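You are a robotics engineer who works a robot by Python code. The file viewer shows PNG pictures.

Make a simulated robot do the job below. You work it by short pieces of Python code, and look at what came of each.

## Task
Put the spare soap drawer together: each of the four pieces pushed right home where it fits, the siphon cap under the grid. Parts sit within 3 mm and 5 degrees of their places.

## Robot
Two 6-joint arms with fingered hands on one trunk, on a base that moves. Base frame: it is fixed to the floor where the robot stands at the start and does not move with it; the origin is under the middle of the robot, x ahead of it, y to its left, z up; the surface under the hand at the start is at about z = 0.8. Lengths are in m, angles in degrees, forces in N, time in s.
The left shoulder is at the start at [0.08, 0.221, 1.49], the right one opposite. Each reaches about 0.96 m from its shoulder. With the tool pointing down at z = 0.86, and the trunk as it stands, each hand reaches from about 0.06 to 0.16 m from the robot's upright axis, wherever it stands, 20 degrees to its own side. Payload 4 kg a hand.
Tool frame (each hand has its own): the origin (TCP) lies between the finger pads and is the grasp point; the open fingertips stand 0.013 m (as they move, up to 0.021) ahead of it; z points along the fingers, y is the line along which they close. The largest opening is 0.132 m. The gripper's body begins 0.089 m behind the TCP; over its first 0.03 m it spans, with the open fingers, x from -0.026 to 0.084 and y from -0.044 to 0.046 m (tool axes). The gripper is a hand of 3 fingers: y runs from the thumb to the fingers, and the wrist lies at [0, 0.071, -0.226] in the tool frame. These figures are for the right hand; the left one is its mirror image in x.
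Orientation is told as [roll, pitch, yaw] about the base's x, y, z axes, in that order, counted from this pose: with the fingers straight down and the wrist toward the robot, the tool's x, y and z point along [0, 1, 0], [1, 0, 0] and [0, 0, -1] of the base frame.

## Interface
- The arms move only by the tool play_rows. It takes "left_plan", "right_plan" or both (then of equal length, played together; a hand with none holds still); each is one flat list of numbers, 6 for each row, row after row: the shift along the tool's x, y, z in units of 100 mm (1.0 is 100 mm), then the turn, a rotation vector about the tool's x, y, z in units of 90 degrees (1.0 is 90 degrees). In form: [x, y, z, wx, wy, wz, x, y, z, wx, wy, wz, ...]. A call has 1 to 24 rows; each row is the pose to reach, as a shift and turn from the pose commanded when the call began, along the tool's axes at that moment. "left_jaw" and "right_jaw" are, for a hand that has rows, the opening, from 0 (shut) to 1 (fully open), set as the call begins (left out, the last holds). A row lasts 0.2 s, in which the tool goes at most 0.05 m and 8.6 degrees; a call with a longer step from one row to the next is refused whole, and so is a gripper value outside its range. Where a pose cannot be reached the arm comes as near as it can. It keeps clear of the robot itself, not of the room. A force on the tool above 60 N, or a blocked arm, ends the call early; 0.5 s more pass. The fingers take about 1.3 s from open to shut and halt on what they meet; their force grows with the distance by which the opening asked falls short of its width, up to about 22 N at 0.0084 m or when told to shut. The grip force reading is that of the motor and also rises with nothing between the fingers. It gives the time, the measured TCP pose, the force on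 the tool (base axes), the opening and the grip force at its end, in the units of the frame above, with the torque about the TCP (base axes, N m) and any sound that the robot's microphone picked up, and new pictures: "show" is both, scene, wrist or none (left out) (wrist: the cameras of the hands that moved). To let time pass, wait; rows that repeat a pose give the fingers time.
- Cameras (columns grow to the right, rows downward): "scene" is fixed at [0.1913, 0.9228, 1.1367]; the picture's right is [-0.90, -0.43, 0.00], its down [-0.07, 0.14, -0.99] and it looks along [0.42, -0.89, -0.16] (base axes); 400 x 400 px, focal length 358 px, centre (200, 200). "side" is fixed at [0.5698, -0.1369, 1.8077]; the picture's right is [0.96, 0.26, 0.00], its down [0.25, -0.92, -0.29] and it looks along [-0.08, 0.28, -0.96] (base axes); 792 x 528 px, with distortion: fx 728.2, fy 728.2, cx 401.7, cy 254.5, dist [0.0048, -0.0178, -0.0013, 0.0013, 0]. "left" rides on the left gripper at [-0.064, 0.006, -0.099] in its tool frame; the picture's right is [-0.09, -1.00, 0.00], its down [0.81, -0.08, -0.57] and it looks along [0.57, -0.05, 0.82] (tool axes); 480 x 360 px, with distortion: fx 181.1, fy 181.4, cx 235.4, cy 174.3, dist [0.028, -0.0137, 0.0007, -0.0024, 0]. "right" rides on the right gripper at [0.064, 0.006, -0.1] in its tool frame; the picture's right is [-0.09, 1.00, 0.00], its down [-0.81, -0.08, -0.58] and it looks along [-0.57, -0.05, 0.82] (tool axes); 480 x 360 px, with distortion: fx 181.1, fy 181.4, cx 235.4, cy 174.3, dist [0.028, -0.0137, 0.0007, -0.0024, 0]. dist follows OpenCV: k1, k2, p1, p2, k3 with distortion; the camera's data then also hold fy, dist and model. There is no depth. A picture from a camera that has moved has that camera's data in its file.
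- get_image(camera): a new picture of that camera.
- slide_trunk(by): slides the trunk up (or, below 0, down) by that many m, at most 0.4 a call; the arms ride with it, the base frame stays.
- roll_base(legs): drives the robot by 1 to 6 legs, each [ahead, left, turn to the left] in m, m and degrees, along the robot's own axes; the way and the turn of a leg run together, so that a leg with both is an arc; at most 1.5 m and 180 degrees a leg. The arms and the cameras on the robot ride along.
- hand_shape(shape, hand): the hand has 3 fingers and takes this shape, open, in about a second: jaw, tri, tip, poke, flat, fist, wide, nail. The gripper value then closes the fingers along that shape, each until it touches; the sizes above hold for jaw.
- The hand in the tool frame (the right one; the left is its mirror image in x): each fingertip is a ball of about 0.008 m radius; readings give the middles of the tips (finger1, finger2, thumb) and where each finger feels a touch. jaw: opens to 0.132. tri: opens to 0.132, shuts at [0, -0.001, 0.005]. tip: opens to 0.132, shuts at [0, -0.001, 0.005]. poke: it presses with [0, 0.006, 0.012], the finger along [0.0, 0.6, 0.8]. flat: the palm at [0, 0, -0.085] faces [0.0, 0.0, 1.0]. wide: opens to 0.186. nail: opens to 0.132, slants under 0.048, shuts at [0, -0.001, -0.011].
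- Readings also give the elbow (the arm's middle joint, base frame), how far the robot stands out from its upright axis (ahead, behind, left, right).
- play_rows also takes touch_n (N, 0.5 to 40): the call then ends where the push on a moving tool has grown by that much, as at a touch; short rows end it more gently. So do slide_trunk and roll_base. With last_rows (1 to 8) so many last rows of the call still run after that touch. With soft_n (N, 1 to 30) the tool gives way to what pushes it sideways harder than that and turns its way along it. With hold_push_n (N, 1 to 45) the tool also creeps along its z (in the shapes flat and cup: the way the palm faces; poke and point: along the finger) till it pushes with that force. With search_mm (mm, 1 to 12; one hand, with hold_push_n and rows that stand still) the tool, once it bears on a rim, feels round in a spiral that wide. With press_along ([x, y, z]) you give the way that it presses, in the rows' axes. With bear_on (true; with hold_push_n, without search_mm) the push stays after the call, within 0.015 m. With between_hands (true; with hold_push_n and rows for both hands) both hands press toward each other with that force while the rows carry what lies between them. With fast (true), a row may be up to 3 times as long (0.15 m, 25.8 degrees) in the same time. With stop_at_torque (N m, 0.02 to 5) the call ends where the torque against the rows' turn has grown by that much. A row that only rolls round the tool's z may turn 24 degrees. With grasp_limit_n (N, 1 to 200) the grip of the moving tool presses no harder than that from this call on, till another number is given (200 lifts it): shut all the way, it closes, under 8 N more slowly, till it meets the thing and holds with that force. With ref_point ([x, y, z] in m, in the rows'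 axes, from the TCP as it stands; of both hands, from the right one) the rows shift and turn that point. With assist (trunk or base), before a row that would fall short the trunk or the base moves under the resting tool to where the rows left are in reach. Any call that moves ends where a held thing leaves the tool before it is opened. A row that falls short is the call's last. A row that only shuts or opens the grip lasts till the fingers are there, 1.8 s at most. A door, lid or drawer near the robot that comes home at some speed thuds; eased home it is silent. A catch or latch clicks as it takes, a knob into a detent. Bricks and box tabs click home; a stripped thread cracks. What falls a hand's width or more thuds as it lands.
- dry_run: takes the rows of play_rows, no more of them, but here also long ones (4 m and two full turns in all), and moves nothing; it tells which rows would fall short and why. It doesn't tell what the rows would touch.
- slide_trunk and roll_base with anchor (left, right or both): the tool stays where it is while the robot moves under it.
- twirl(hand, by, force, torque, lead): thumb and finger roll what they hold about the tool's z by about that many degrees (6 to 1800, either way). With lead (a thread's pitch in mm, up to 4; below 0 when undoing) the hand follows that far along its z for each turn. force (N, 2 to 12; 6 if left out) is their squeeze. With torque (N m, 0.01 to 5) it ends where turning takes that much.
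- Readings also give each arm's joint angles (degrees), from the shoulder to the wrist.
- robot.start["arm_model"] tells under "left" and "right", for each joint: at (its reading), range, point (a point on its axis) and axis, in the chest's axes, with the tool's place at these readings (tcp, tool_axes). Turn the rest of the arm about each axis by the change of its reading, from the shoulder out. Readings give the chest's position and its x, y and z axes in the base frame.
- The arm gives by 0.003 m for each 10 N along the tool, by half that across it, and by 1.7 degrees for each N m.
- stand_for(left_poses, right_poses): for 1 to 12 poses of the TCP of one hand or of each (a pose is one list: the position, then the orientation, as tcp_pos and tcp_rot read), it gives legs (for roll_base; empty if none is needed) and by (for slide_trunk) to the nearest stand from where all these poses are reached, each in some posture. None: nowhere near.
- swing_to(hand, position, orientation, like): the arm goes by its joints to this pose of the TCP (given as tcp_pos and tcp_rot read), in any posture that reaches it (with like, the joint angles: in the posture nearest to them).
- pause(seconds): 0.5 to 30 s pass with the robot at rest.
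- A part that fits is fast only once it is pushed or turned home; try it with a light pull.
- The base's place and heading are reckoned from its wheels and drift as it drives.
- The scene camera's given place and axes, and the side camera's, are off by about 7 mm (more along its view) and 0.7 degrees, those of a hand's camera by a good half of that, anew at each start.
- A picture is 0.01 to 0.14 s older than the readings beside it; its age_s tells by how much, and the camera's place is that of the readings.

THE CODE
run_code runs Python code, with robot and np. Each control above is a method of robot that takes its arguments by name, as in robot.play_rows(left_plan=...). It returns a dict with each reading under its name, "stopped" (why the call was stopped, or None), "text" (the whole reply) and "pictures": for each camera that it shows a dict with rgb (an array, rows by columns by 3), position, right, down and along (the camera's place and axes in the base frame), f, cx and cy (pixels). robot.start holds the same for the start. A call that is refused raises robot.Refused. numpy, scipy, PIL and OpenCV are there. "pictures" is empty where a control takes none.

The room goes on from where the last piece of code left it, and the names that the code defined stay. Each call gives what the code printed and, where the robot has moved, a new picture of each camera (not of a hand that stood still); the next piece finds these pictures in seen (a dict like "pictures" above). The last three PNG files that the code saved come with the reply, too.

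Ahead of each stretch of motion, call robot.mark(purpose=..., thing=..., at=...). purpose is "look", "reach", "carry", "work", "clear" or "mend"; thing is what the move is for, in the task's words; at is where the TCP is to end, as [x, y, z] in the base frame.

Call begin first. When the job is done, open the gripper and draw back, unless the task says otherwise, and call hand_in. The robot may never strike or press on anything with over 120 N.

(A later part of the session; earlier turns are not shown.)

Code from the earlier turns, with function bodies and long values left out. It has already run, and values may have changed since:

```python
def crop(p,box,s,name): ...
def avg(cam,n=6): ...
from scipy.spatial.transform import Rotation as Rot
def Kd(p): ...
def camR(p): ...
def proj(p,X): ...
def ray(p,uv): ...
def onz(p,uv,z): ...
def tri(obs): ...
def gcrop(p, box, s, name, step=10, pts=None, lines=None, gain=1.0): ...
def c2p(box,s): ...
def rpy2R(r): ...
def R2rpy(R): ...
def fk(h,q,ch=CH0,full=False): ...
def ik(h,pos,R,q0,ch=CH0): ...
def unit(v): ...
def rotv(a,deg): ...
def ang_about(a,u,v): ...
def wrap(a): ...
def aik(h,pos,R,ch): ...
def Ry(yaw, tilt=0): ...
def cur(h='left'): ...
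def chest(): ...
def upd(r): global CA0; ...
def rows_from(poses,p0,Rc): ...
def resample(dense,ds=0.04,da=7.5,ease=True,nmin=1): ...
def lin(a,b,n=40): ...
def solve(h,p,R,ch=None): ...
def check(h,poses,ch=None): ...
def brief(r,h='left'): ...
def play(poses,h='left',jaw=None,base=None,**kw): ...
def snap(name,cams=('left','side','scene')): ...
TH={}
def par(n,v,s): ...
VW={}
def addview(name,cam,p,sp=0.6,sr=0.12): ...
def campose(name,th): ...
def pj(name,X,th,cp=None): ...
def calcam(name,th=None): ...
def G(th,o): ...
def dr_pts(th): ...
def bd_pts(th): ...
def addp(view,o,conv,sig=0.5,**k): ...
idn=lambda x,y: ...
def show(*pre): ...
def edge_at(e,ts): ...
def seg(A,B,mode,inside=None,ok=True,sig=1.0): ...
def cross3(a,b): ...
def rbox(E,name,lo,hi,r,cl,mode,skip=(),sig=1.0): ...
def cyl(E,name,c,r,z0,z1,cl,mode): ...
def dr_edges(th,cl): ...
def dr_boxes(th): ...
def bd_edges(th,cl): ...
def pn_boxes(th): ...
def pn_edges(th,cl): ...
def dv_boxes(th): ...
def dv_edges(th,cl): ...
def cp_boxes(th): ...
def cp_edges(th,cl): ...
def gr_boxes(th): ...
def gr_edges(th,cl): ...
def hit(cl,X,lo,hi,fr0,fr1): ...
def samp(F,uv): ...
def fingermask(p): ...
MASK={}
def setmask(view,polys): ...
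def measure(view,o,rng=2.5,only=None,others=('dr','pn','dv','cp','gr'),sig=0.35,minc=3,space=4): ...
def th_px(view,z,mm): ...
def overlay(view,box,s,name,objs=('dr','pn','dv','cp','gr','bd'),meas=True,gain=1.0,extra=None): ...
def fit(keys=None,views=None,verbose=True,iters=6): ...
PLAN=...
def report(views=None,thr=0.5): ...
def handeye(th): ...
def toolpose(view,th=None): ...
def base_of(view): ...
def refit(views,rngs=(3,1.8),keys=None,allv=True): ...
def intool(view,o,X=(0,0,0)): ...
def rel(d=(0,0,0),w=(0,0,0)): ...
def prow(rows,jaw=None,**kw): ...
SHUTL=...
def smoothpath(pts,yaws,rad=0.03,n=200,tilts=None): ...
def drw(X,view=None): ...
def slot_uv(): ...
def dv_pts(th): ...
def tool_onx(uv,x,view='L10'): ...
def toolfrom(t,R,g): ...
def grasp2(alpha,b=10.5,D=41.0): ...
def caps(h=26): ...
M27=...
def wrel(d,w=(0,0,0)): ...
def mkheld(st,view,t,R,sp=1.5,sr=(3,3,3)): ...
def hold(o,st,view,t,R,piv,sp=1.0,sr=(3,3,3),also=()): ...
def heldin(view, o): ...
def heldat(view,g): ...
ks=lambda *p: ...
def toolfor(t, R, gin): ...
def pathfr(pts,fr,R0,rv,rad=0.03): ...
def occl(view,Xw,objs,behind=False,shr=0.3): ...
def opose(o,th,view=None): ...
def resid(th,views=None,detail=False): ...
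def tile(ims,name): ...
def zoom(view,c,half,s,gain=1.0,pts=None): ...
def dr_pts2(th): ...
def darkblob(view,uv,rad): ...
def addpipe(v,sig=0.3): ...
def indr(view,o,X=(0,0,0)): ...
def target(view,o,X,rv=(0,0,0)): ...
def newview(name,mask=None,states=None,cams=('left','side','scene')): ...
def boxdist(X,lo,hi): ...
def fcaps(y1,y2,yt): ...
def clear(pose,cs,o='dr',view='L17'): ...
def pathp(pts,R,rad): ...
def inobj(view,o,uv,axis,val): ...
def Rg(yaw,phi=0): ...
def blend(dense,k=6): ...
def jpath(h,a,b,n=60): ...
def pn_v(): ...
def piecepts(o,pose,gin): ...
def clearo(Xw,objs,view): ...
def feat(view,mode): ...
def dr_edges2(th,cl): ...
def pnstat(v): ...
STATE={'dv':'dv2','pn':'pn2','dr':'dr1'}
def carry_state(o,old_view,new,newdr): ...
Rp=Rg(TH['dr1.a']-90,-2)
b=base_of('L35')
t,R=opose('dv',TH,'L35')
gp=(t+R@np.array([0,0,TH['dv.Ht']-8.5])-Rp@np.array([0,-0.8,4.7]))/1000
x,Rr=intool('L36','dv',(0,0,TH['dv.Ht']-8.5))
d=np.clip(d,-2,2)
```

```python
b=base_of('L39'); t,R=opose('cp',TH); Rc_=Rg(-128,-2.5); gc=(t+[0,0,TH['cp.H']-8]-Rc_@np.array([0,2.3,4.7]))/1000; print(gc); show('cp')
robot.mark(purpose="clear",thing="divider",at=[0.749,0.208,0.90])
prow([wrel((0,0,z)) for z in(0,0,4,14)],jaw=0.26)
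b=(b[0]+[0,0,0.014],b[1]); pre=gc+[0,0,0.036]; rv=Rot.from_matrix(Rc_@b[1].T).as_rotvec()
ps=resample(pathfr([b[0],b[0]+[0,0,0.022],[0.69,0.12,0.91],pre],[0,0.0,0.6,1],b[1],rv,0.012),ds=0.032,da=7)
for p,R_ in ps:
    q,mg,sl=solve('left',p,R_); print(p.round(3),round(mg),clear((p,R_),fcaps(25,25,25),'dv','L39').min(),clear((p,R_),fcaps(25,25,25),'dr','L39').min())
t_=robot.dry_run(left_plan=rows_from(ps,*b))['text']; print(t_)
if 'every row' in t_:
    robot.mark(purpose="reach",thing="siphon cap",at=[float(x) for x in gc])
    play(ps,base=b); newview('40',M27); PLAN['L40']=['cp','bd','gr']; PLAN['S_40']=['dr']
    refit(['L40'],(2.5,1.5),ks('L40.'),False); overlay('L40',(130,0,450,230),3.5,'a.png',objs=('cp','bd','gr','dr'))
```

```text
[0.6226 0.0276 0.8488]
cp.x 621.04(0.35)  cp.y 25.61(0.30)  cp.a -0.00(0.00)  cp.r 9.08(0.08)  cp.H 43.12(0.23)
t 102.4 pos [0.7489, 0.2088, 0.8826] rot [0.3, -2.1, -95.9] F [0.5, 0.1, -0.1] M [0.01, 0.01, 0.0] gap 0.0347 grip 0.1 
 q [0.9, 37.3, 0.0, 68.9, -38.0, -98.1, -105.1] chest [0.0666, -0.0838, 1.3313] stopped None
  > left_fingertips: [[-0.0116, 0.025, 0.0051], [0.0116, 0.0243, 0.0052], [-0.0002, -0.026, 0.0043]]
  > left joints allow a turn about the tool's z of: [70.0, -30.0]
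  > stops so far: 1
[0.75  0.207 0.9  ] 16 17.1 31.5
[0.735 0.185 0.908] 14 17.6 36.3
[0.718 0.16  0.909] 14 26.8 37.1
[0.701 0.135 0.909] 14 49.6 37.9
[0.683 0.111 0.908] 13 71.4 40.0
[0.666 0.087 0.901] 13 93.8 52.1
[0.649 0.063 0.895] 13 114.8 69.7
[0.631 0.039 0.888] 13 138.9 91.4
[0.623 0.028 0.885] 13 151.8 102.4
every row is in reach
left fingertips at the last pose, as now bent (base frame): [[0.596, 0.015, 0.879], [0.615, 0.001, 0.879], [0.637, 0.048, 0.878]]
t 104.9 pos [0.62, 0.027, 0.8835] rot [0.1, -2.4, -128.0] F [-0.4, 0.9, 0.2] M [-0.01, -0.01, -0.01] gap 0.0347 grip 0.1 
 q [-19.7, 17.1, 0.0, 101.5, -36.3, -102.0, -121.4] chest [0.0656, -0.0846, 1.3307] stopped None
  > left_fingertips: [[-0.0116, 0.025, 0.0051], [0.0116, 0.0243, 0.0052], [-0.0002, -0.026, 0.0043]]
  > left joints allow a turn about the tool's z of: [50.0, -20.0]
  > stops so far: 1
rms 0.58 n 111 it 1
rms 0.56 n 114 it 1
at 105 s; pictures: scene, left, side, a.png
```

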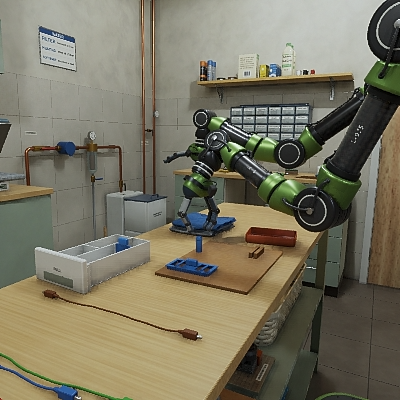

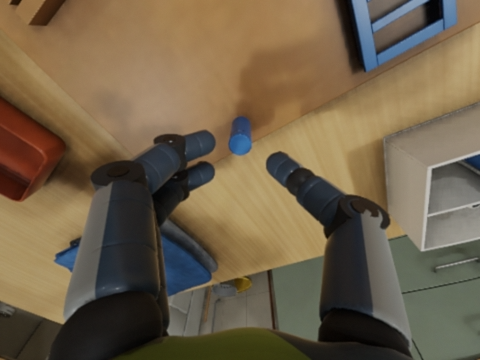

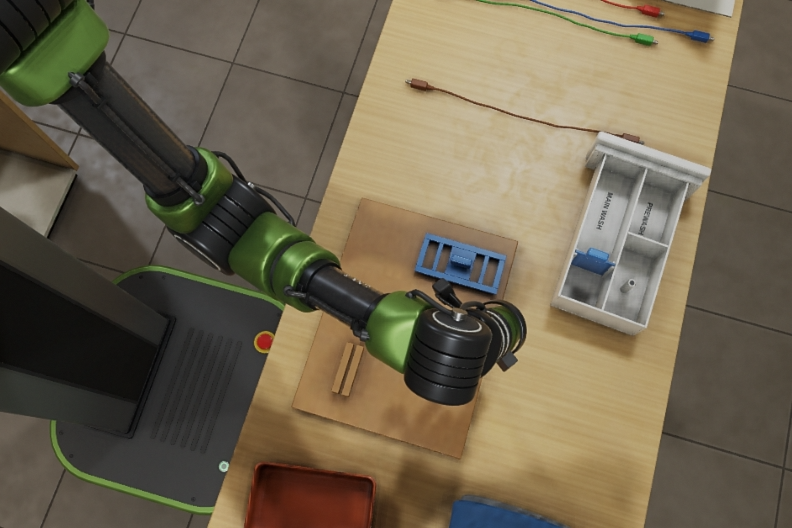

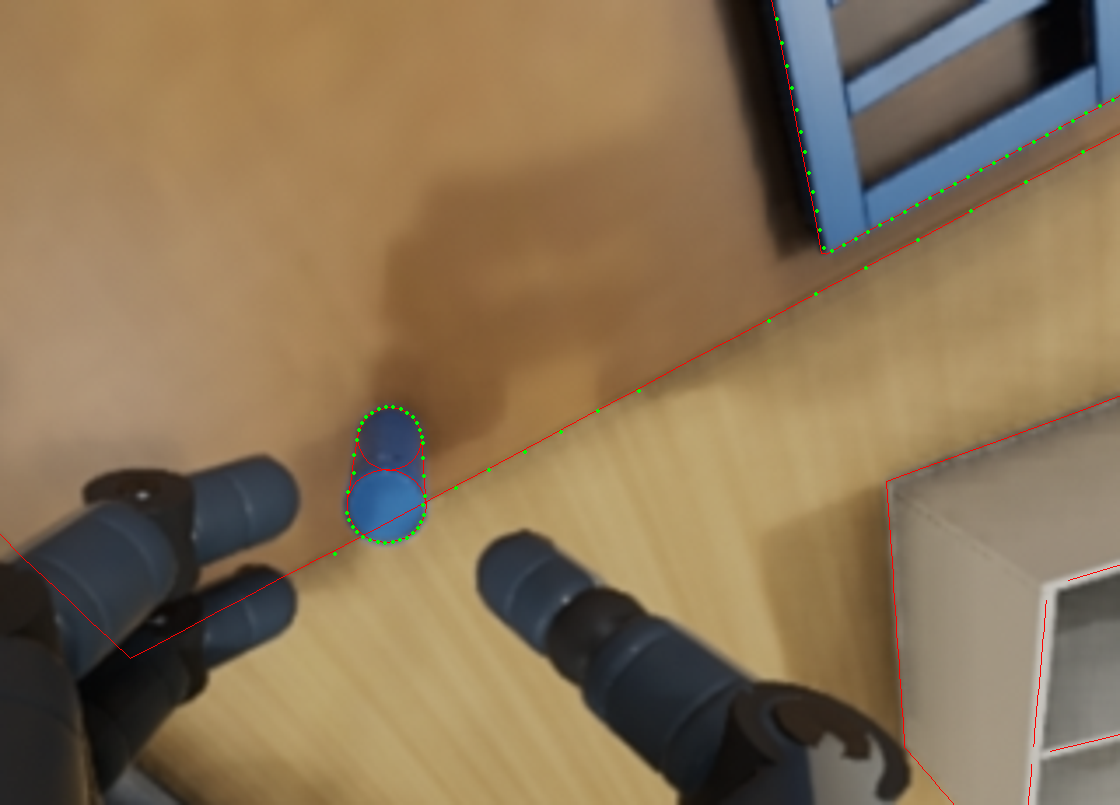

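```python
b=base_of('L40'); t,R=opose('cp',TH); gc=(t+[0,0,TH['cp.H']-8]-Rc_@np.array([0,2.0,4.7]))/1000
play(resample(lin(b,(gc,Rc_)),ds=0.01),base=b); newview('41',M27,cams=('left',)); PLAN['L41']=['cp','bd','gr']
refit(['L41'],(2.5,1.5),ks('L41.'),False); x,Rr=intool('L41','cp',(0,0,TH['cp.H']-8)); print(x)
overlay('L41',(170,90,320,220),7,'a.png',objs=('cp',))
```

```text
t 106.5 pos [0.6228, 0.0298, 0.8482] rot [0.0, -2.4, -128.0] F [0.2, 0.8, 0.4] M [-0.04, -0.02, -0.01] gap 0.0347 grip 0.1 
 q [-19.4, 15.7, 0.0, 97.2, -35.7, -97.3, -118.3] chest [0.0654, -0.0847, 1.3307] stopped None
  > left_fingertips: [[-0.0116, 0.025, 0.0051], [0.0116, 0.0243, 0.0052], [-0.0002, -0.026, 0.0043]]
  > left joints allow a turn about the tool's z of: [50.0, -30.0]
  > stops so far: 1
rms 0.35 n 101 it 1
rms 0.31 n 103 it 0
[-0.5887  3.9849  4.0498]
at 106 s; pictures: scene, left, side, a.png
```

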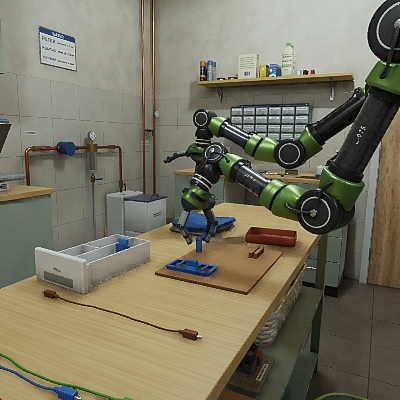

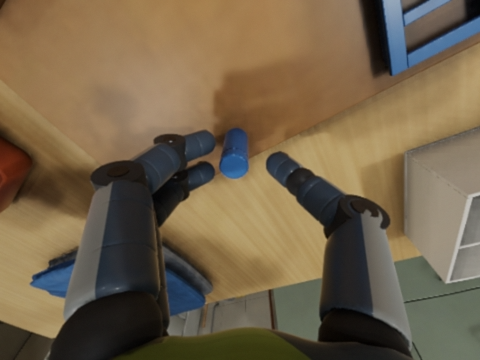

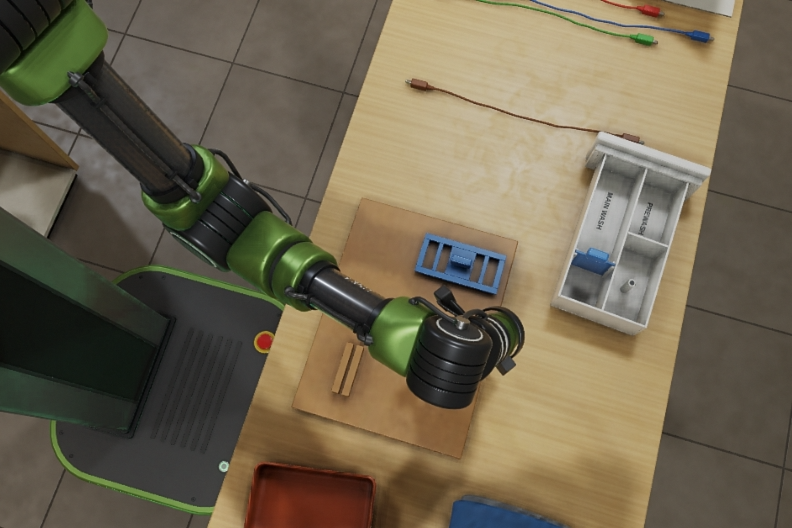

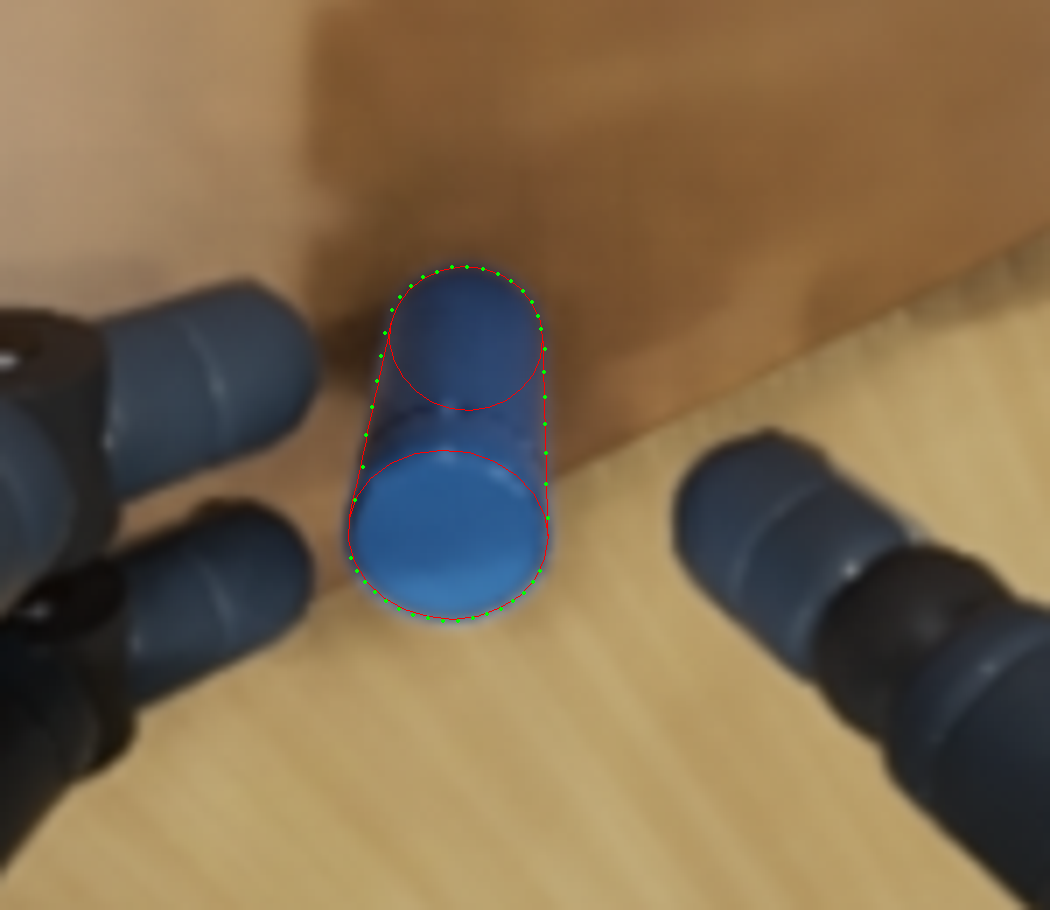

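```python
prow([rel((-0.5,1.6,0))])
r=prow([rel()]*5,jaw=0,grasp_limit_n=6)
MC=[[(143,132),(212,125),(229,135),(226,158),(222,160),(226,185),(175,225),(160,250),(175,360),(45,360),(78,170)],[(252,155),(270,146),(345,190),(398,208),(420,360),(310,360),(315,230),(252,180)]]
newview('42',MC); PLAN['L42']=['bd','gr']; refit(['L42'],(2.5,1.5),ks('L42.'),False); print(intool('L42','cp',(0,0,TH['cp.H']-8)))
overlay('L42',(170,90,320,220),7,'a.png',objs=('cp',)); overlay('C_42',(175,210,225,265),16,'b.png',objs=('cp',))
```

```text
t 107.1 pos [0.6216, 0.0281, 0.8478] rot [0.0, -2.4, -128.0] F [0.9, 0.3, 0.5] M [0.01, -0.03, 0.0] gap 0.0347 grip 0.1 
 q [-19.6, 15.6, 0.0, 97.4, -35.7, -97.4, -118.2] chest [0.0654, -0.0847, 1.3307] stopped None
  > left_fingertips: [[-0.0116, 0.025, 0.0051], [0.0116, 0.0243, 0.0052], [-0.0002, -0.026, 0.0043]]
  > left joints allow a turn about the tool's z of: [50.0, -30.0]
  > stops so far: 1
t 109.2 pos [0.6215, 0.0281, 0.8478] rot [0.0, -2.4, -128.0] F [0.3, -0.3, 0.2] M [-0.02, 0.0, 0.03] gap 0.0099 grip 5.4 
 q [-19.6, 15.6, 0.0, 97.4, -35.7, -97.4, -118.2] chest [0.0654, -0.0847, 1.3307] stopped None
  > left_mean force: [0.17, -0.02, 0.29]
  > left_fingertips: [[-0.0119, 0.0135, 0.0054], [0.0125, 0.0129, 0.0054], [-0.0001, -0.0129, 0.0039]]
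  > left_touch: [[-0.0058, 0.0084, 0.0048], [0.0071, 0.0086, 0.0055], [0.0008, -0.006, 0.0036]]
  > left joints allow a turn about the tool's z of: [50.0, -30.0]
  > stops so far: 1
rms 0.24 n 57 it 1
rms 0.24 n 56 it 0
(array([-0.1137,  1.7567,  4.8652]), array([[ 0.7874, -0.6165,  0.0007],
       [-0.6159, -0.7866,  0.0425],
       [-0.0256, -0.0339, -0.9991]]))
at 109 s; pictures: scene, left, side, a.png, b.png
```

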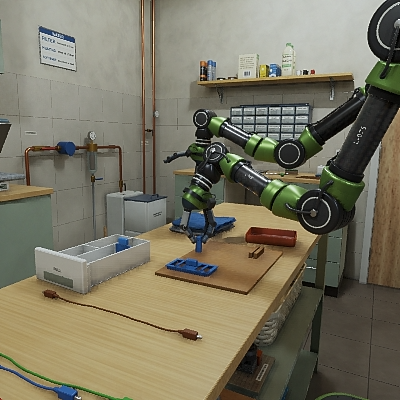

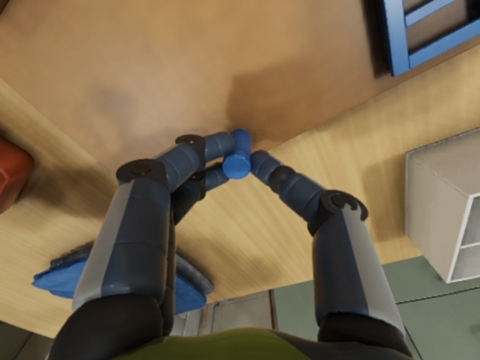

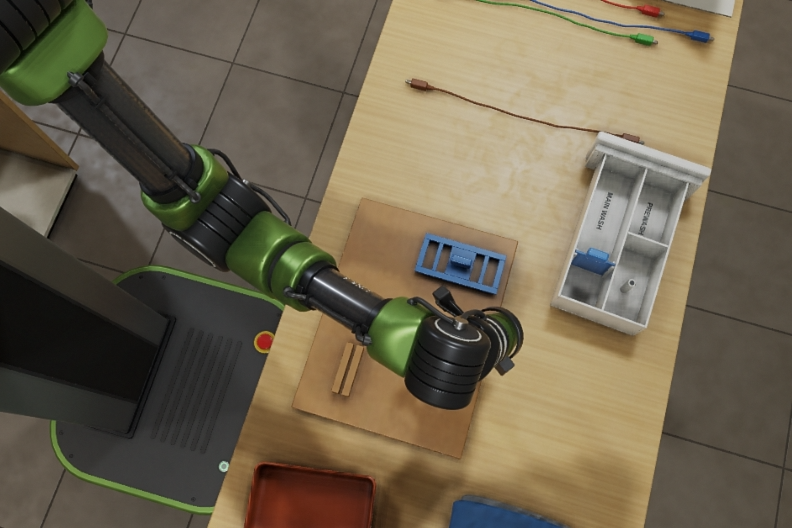

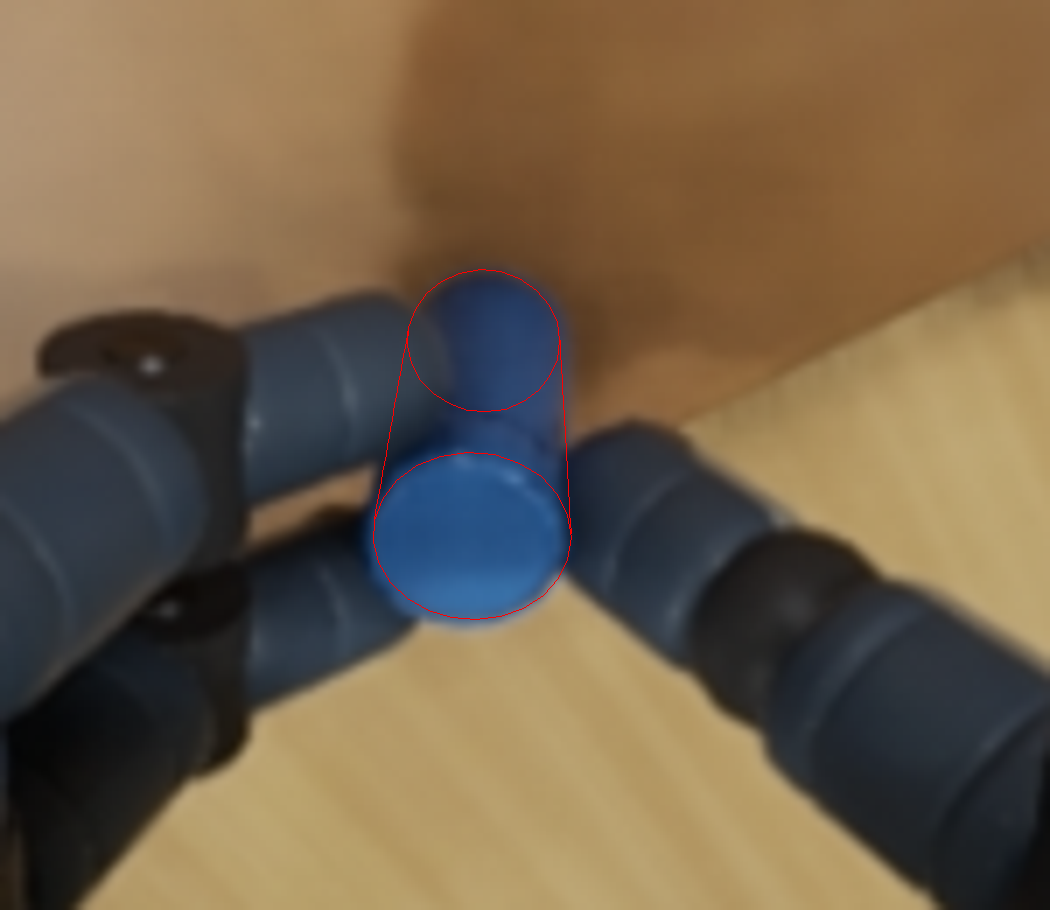

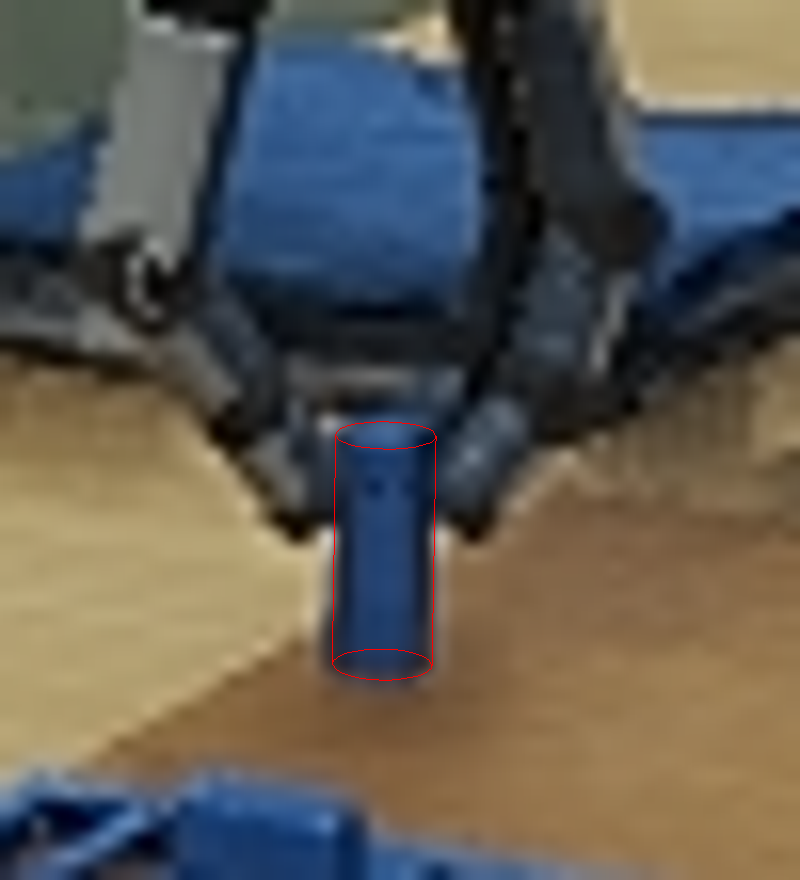

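```python
b=base_of('L42'); g42=heldin('L42','cp'); td,Rd=opose('dr',TH,'L39'); pipe=np.array([TH['dr.up'],TH['dr.vp'],0])
Re=Rg(-99,-2.5)
def capgoal(h,Re,gin,view,off=(0,0)):
    td,Rd=opose('dr',TH,view); return (td+Rd@(pipe+[off[0],off[1],h])-Re@gin[0])/1000,Re
end=capgoal(50,Re,g42,'L39'); rv=Rot.from_matrix(Re@b[1].T).as_rotvec(); print(end[0],solve('left',*capgoal(0,Re,g42,'L39')))
ps=resample(pathfr([b[0],b[0]+[0.004,0.002,0.04],[0.74,0.10,0.916],end[0]+[-0.003,-0.003,0.024],end[0]],[0,0,0.6,1,1],b[1],rv,0.012),ds=0.022,da=6)
for p,R_ in ps:
    q,mg,sl=solve('left',p,R_); print(p.round(3),round(mg),round(sl*1000),clearo(piecepts('cp',(p,R_),g42),('dr','dv','gr'),'L39'))
t_=robot.dry_run(left_plan=rows_from(ps,*b))['text']; print(t_,len(ps))
if 'every row' in t_:
    robot.mark(purpose="carry",thing="siphon cap",at=[float(end[0][0]),float(end[0][1]),0.844])
    play(ps,base=b); STATE['cp']='cpA'; newview('43',MC); hold('cp','cpA','L43',*heldat('L43',g42),(0,0,TH['cp.H']-8),0.6,(4,4,0.01))
    overlay('L43',(130,60,370,260),4.5,'a.png',objs=('cp','dr')); overlay('C_43',(80,205,140,265),14,'b.png',objs=('cp','dr')); overlay('S_43',(590,230,680,320),10,'c.png',objs=('cp','dr'))
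```

```text
[0.8107 0.1946 0.8918] (array([ -0.225 ,  53.8589,   0.    ,  30.6014, -37.5722, -80.2226, -93.7077]), np.float64(28.601362961336292), np.float64(0.009337877520788296))
[0.623 0.028 0.859] 17 189 {'dr': 138, 'dv': 201, 'gr': 100}
[0.626 0.029 0.88 ] 14 196 {'dr': 136, 'dv': 199, 'gr': 101}
[0.638 0.036 0.892] 13 191 {'dr': 122, 'dv': 186, 'gr': 96}
[0.655 0.047 0.896] 13 178 {'dr': 104, 'dv': 169, 'gr': 90}
[0.672 0.058 0.9  ] 13 164 {'dr': 87, 'dv': 153, 'gr': 87}
[0.689 0.068 0.904] 14 150 {'dr': 71, 'dv': 137, 'gr': 89}
[0.706 0.079 0.908] 14 136 {'dr': 58, 'dv': 122, 'gr': 95}
[0.724 0.09  0.912] 14 120 {'dr': 47, 'dv': 109, 'gr': 105}
[0.74  0.101 0.915] 15 105 {'dr': 36, 'dv': 96, 'gr': 116}
[0.753 0.117 0.916] 16 93 {'dr': 23, 'dv': 78, 'gr': 125}
[0.765 0.134 0.916] 17 81 {'dr': 18, 'dv': 62, 'gr': 135}
[0.777 0.15  0.916] 18 69 {'dr': 18, 'dv': 48, 'gr': 146}
[0.79  0.167 0.916] 20 56 {'dr': 18, 'dv': 38, 'gr': 157}
[0.802 0.184 0.916] 22 43 {'dr': 22, 'dv': 31, 'gr': 168}
[0.809 0.193 0.902] 25 30 {'dr': 20, 'dv': 25, 'gr': 171}
[0.811 0.195 0.892] 27 26 {'dr': 20, 'dv': 26, 'gr': 170}
every row is in reach
left fingertips at the last pose, as now bent (base frame): [[0.796, 0.184, 0.887], [0.82, 0.18, 0.887], [0.812, 0.208, 0.887]] 16
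t 113.0 pos [0.8105, 0.1952, 0.8912] rot [-0.1, -2.1, -98.8] F [-0.8, 0.2, -0.4] M [0.0, 0.01, 0.0] gap 0.0099 grip 5.8 
 q [-0.3, 50.3, 0.0, 46.3, -37.4, -89.9, -100.8] chest [0.0653, -0.085, 1.3314] stopped None
  > left_fingertips: [[-0.0119, 0.0135, 0.0054], [0.0125, 0.0129, 0.0054], [-0.0001, -0.0129, 0.0039]]
  > left_touch: [[-0.0076, 0.0098, 0.0049], [0.0072, 0.0082, 0.0052], [0.0004, -0.0064, 0.0034]]
  > left joints allow a turn about the tool's z of: [70.0, -20.0]
  > stops so far: 1
at 113 s; pictures: scene, left, side, a.png, b.png, c.png
```

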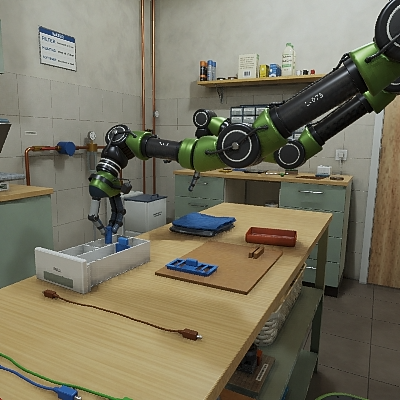

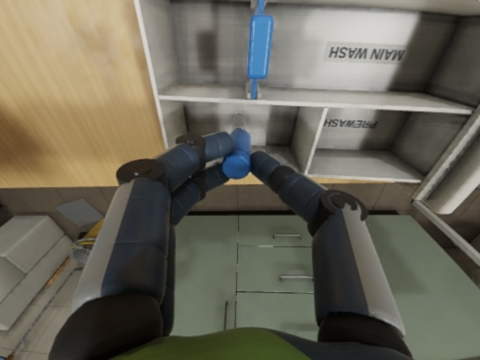

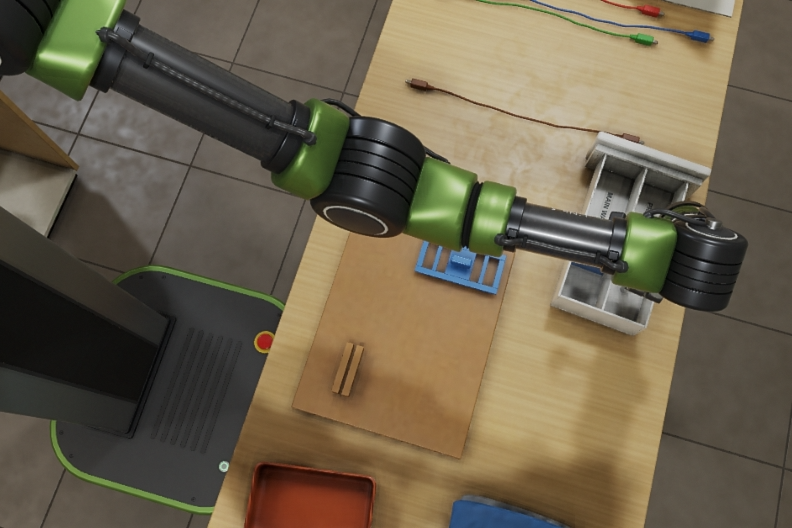

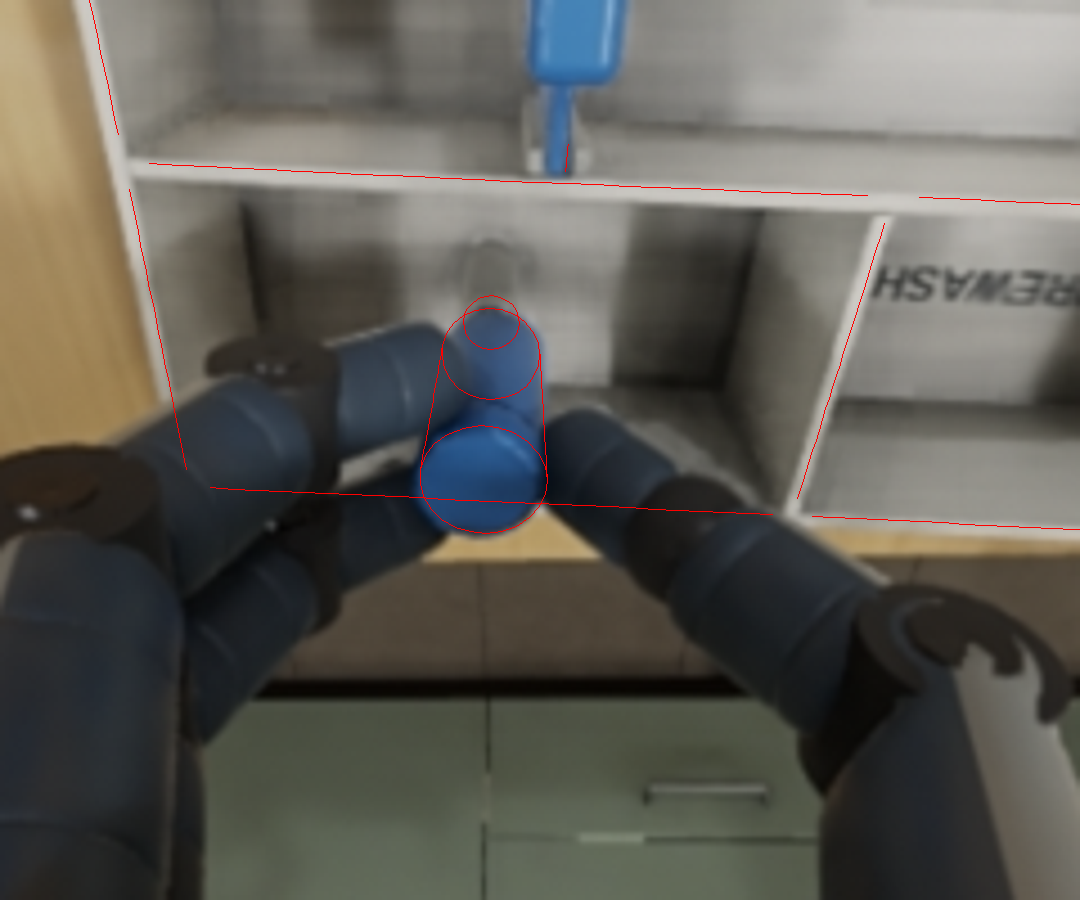

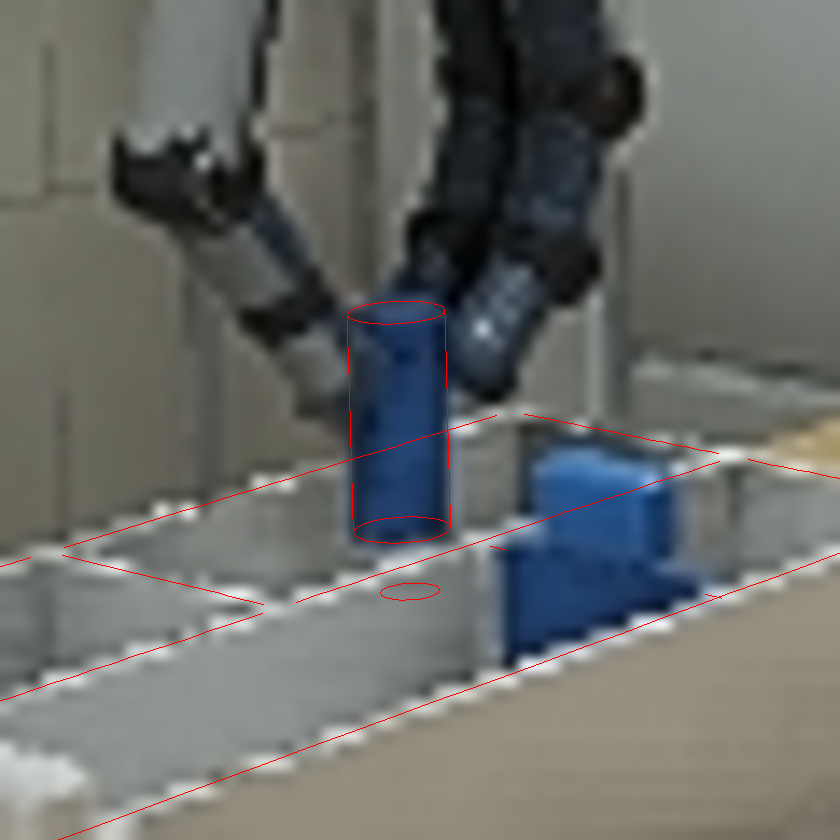

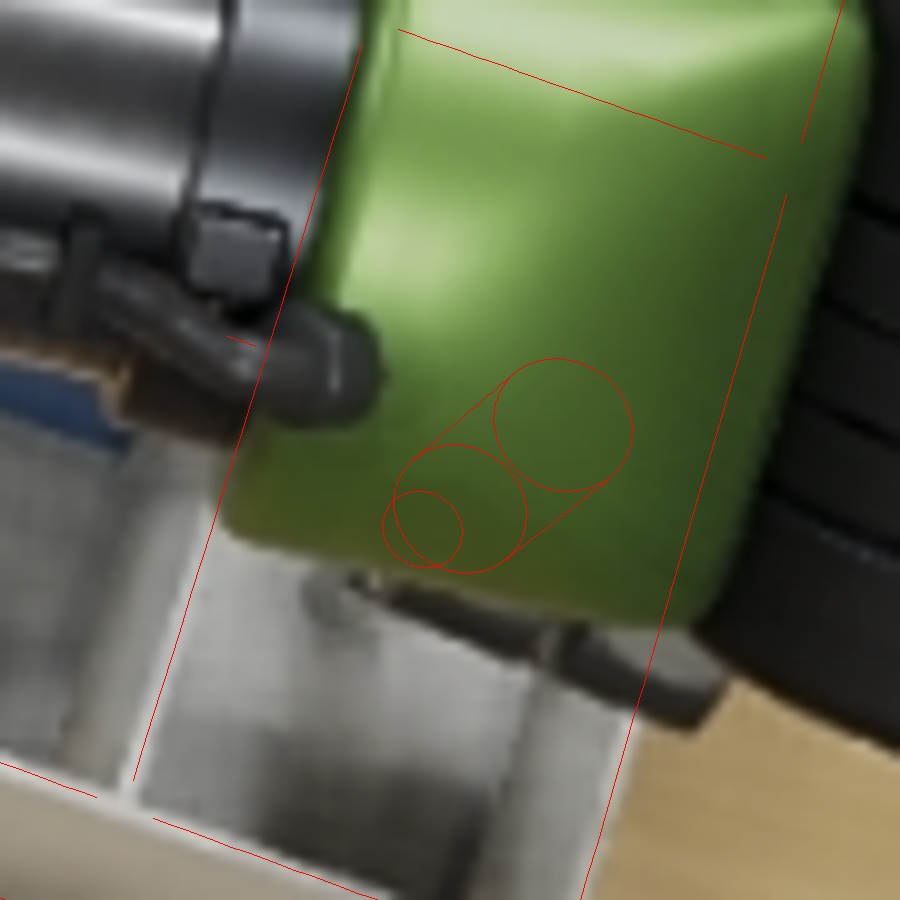

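```python
for k in 'xya': par('dr2.'+k,TH['dr1.'+k],1.5)
STATE['dr']='dr2'
for v in('S_40','L43','C_43','S_43','C_40','L40'): VW[v]['states']['dr']='dr2'
setmask('L43',[[(143,132),(212,125),(232,134),(232,150),(222,158),(222,172),(229,180),(175,225),(160,250),(175,360),(45,360),(78,170)],[(250,155),(258,148),(275,150),(345,190),(398,208),(420,360),(310,360),(315,230),(250,174)]])
setmask('C_43',[[(80,200),(130,200),(130,236),(113,236),(113,228),(106,228),(106,237),(80,237)]])
PLAN.update({'L43':['dr','cp'],'C_43':['cp'],'S_40':['dr']}); addpipe('S_40')
refit(['L43','C_43','S_40'],(2.5,1.5),ks('L43.','cpA.','dr2.'),False); show('dr1','dr2','cpA','L43')
def capstat(v):
    x0,rv=indr(v,'cp'); x1,_=indr(v,'cp',(0,0,TH['cp.H'])); ax=(x1-x0)/TH['cp.H']; print('bottom-pipe',(x0-pipe).round(2),'top',(x1-pipe).round(2),'tilt deg',np.degrees(ax[:2]).round(1))
capstat('L43')
overlay('L43',(195,95,285,190),11,'a.png',objs=('cp','dr'),extra=drw(pipe+[0,0,2.5],'L43')[None],gain=1.2)
```

```text
S_40 [632.3 283. ] [632.2 283. ]
rms 0.24 n 358 it 1
rms 0.25 n 353 it 1
dr1.x 785.31(0.12)  dr1.y 251.94(0.16)  dr1.a -5.59(0.08)  L43.p0 0.51(0.30)  L43.r0 0.04(0.09)  L43.p1 -0.85(0.26)  L43.r1 0.02(0.09)  L43.p2 -0.01(0.22)  L43.r2 -0.02(0.08)  cpA.cx 0.87(0.24)  cpA.cy -8.90(0.15)  cpA.cz 122.59(0.55)  cpA.r0 1.43(0.64)  cpA.r1 -1.56(0.61)  cpA.r2 -0.00(0.01)  dr2.x 785.21(0.11)  dr2.y 251.80(0.15)  dr2.a -5.64(0.08)
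bottom-pipe [ 1.26  1.41 49.62] top [ 1.05 -0.32 92.7 ] tilt deg [-0.3 -2.3]
at 113 s; pictures: a.png
```

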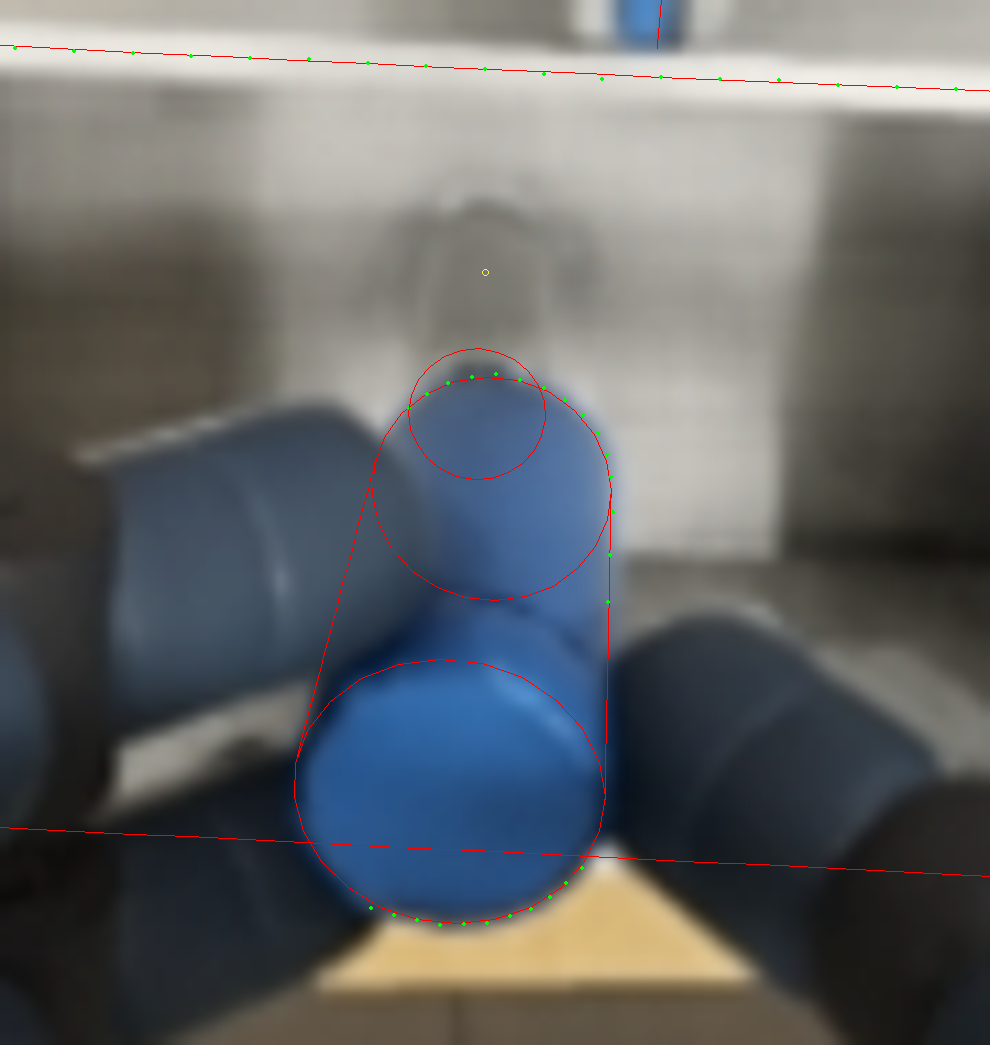

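```python
def cap_target(view,h,off=(0,0)):
    tp,tR=toolpose(view); gin=heldin(view,'cp'); ax=tR@gin[1][:,2]; w=np.cross(ax,[0,0,1.]); Rn=Rot.from_rotvec(w).as_matrix()@tR
    return capgoal(h,Rn,gin,view,off)
b=base_of('L43'); g=cap_target('L43',41)
r=play(resample(lin(b,g),ds=0.004,nmin=3),base=b,touch_n=2.0)
newview('44',cams=('left','scene')); MASK['L44']=MASK['L43']; PLAN['L44']=['dr','cp']
refit(['L44','L43'],(2.5,1.5),ks('L44.','L43.','cpA.'),False) if False else None
for rng in(2.5,1.5):
    for o in PLAN['L44']: measure('L44',o,rng)
    fit(ks('L44.','L43.','cpA.'),['L43','C_43','L44'])
capstat('L44')
overlay('L44',(195,95,285,190),11,'a.png',objs=('cp','dr'),extra=drw(pipe+[0,0,2.5],'L44')[None],gain=1.2)
```

```text
t 114.2 pos [0.8107, 0.1966, 0.8812] rot [-0.1, -4.4, -98.8] F [-0.3, 0.4, 0.2] M [0.02, 0.01, -0.02] gap 0.0099 grip 6.1 
 q [0.5, 50.7, 0.0, 44.5, -35.0, -88.7, -100.5] chest [0.0654, -0.0849, 1.3314] stopped None
  > left_fingertips: [[-0.0119, 0.0135, 0.0054], [0.0125, 0.0129, 0.0054], [-0.0001, -0.0129, 0.0039]]
  > left_touch: [[-0.0071, 0.0095, 0.0054], [0.0072, 0.009, 0.0047], [-0.0006, -0.0067, 0.0034]]
  > left joints allow a turn about the tool's z of: [60.0, -20.0]
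  > stops so far: 1
rms 0.26 n 324 it 1
rms 0.27 n 322 it 0
bottom-pipe [ 1.47 -0.36 40.9 ] top [ 1.39 -0.38 84.02] tilt deg [-0.1 -0. ]
at 114 s; pictures: scene, left, side, a.png
```

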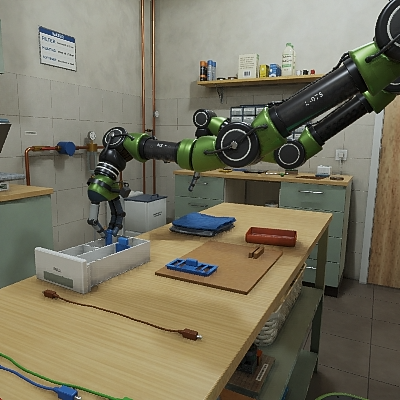

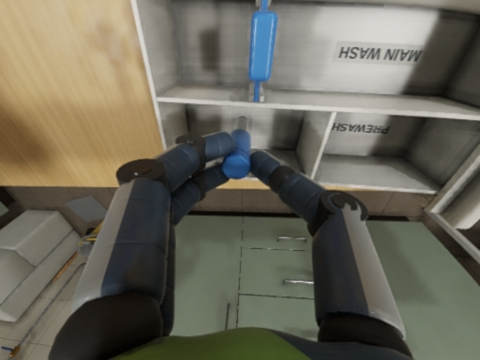

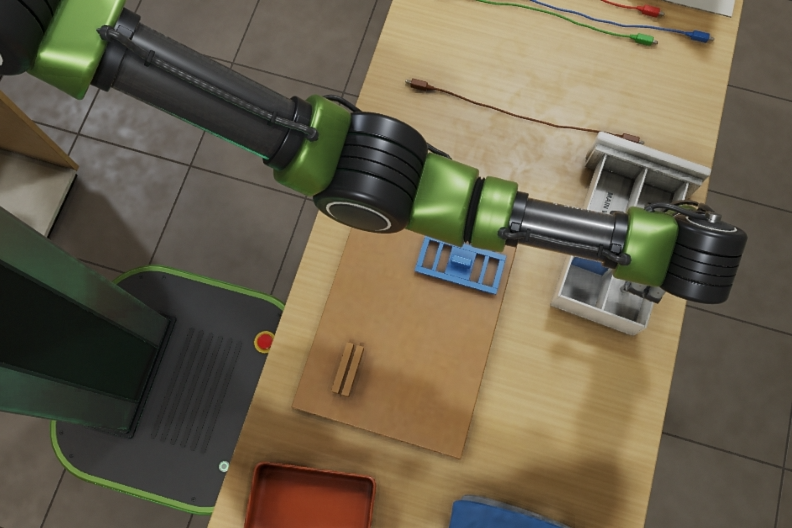

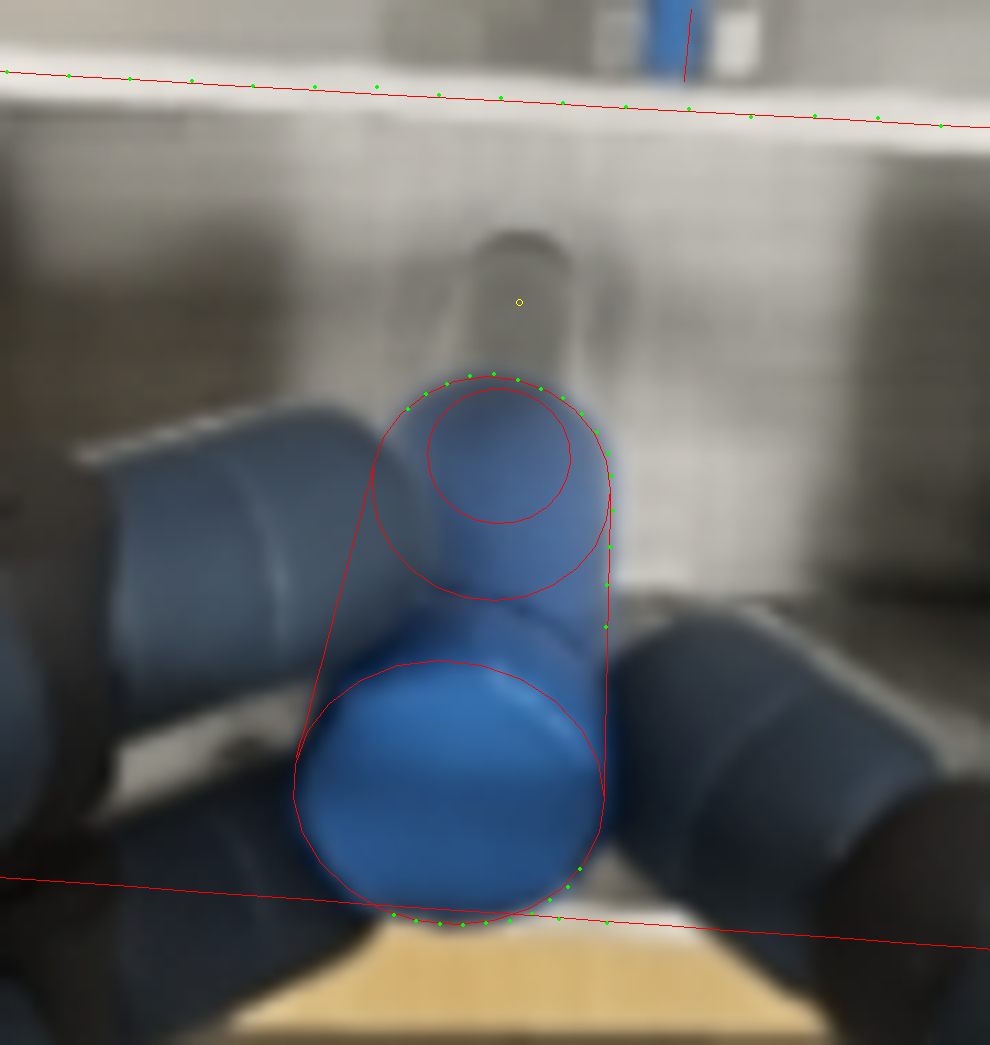

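```python
import inspect
print(capstat('L44'))
print(base_of('L44')); print(cap_target('L44',40)); print(cap_target('L44',30)); print(cap_target('L44',3))
```

```text
bottom-pipe [ 1.47 -0.36 40.9 ] top [ 1.39 -0.38 84.02] tilt deg [-0.1 -0. ]
None
(array([0.8117, 0.1949, 0.8823]), array([[ 0.9882, -0.1524, -0.013 ],
       [-0.1529, -0.9852, -0.0773],
       [-0.0011,  0.0784, -0.9969]]))
(array([0.8103, 0.1954, 0.8814]), array([[ 0.9882, -0.1522, -0.0147],
       [-0.1529, -0.9852, -0.0777],
       [-0.0027,  0.079 , -0.9969]]))
(array([0.8103, 0.1954, 0.8714]), array([[ 0.9882, -0.1522, -0.0147],
       [-0.1529, -0.9852, -0.0777],
       [-0.0027,  0.079 , -0.9969]]))
(array([0.8103, 0.1954, 0.8444]), array([[ 0.9882, -0.1522, -0.0147],
       [-0.1529, -0.9852, -0.0777],
       [-0.0027,  0.079 , -0.9969]]))
at 114 s; pictures: none, as the robot has not moved
```

```python
b=base_of('L44'); g1=cap_target('L44',39.5); g2=cap_target('L44',28); g3=cap_target('L44',2)
print(robot.dry_run(left_plan=rows_from([g1,g2,g3],*b))['text'][:400])
poses=[g1]+[(g1[0]+(g2[0]-g1[0])*t,g2[1]) for t in (0.33,0.66,1.0)]
robot.mark(purpose='carry',thing='siphon cap',at=[0.809,0.197,0.844])
r=play(poses,base=b,touch_n=2.0)
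```

```text
every row is in reach
left fingertips at the last pose, as now bent (base frame): [[0.794, 0.185, 0.84], [0.817, 0.181, 0.84], [0.81, 0.209, 0.839]]
t 115.4 pos [0.8081, 0.1958, 0.8717] rot [-0.5, -4.6, -98.9] F [0.2, 0.7, 0.1] M [0.0, 0.01, 0.0] gap 0.0099 grip 5.5 
 q [0.7, 50.7, 0.0, 42.5, -34.8, -87.3, -99.8] chest [0.0654, -0.085, 1.3314] stopped None
  > left_fingertips: [[-0.0119, 0.0135, 0.0054], [0.0125, 0.0129, 0.0054], [-0.0001, -0.0129, 0.0039]]
  > left_touch: [[-0.0069, 0.0091, 0.0053], [0.0068, 0.0088, 0.0045], [0.0002, -0.0058, 0.0046]]
  > left joints allow a turn about the tool's z of: [60.0, -20.0]
  > stops so far: 1
at 115 s; pictures: scene, left, side
```

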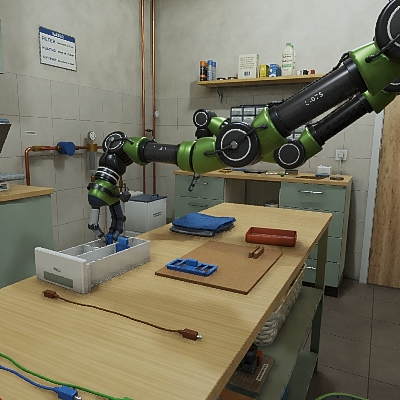

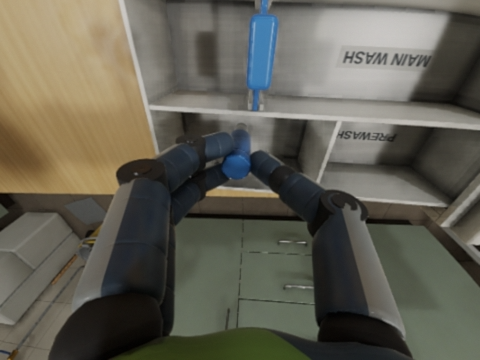

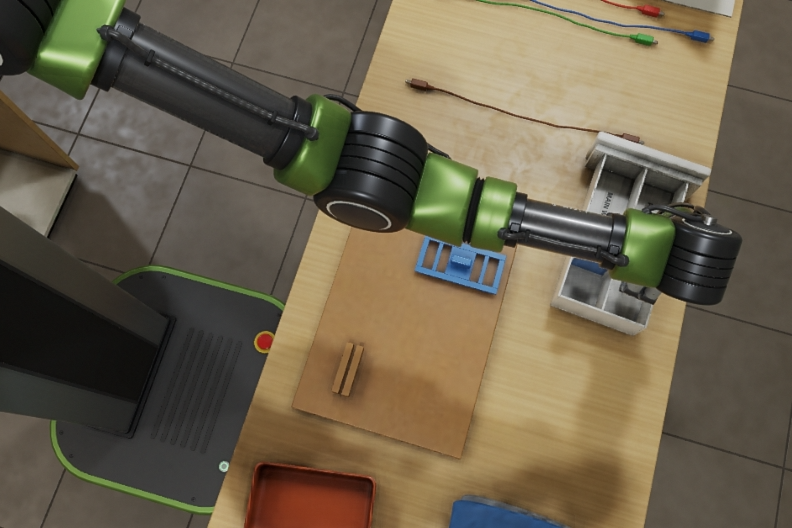

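```python
v=newview('45'); MASK[v]=MASK['L43'] if 'L43' in MASK else None
print(PLAN.get('L44'))
PLAN[v]=list(PLAN['L44'])
refit([v],(2.5,1.5),ks('L45.'),False)
capstat(v)
overlay(v,(180,90,300,210),7,'a.png',objs=['cp','dr'])
```

```text
['dr', 'cp']
rms 0.24 n 148 it 1
rms 0.24 n 148 it 0
bottom-pipe [-1.24  0.   29.24] top [-0.93  0.21 72.35] tilt deg [0.4 0.3]
at 115 s; pictures: a.png
```

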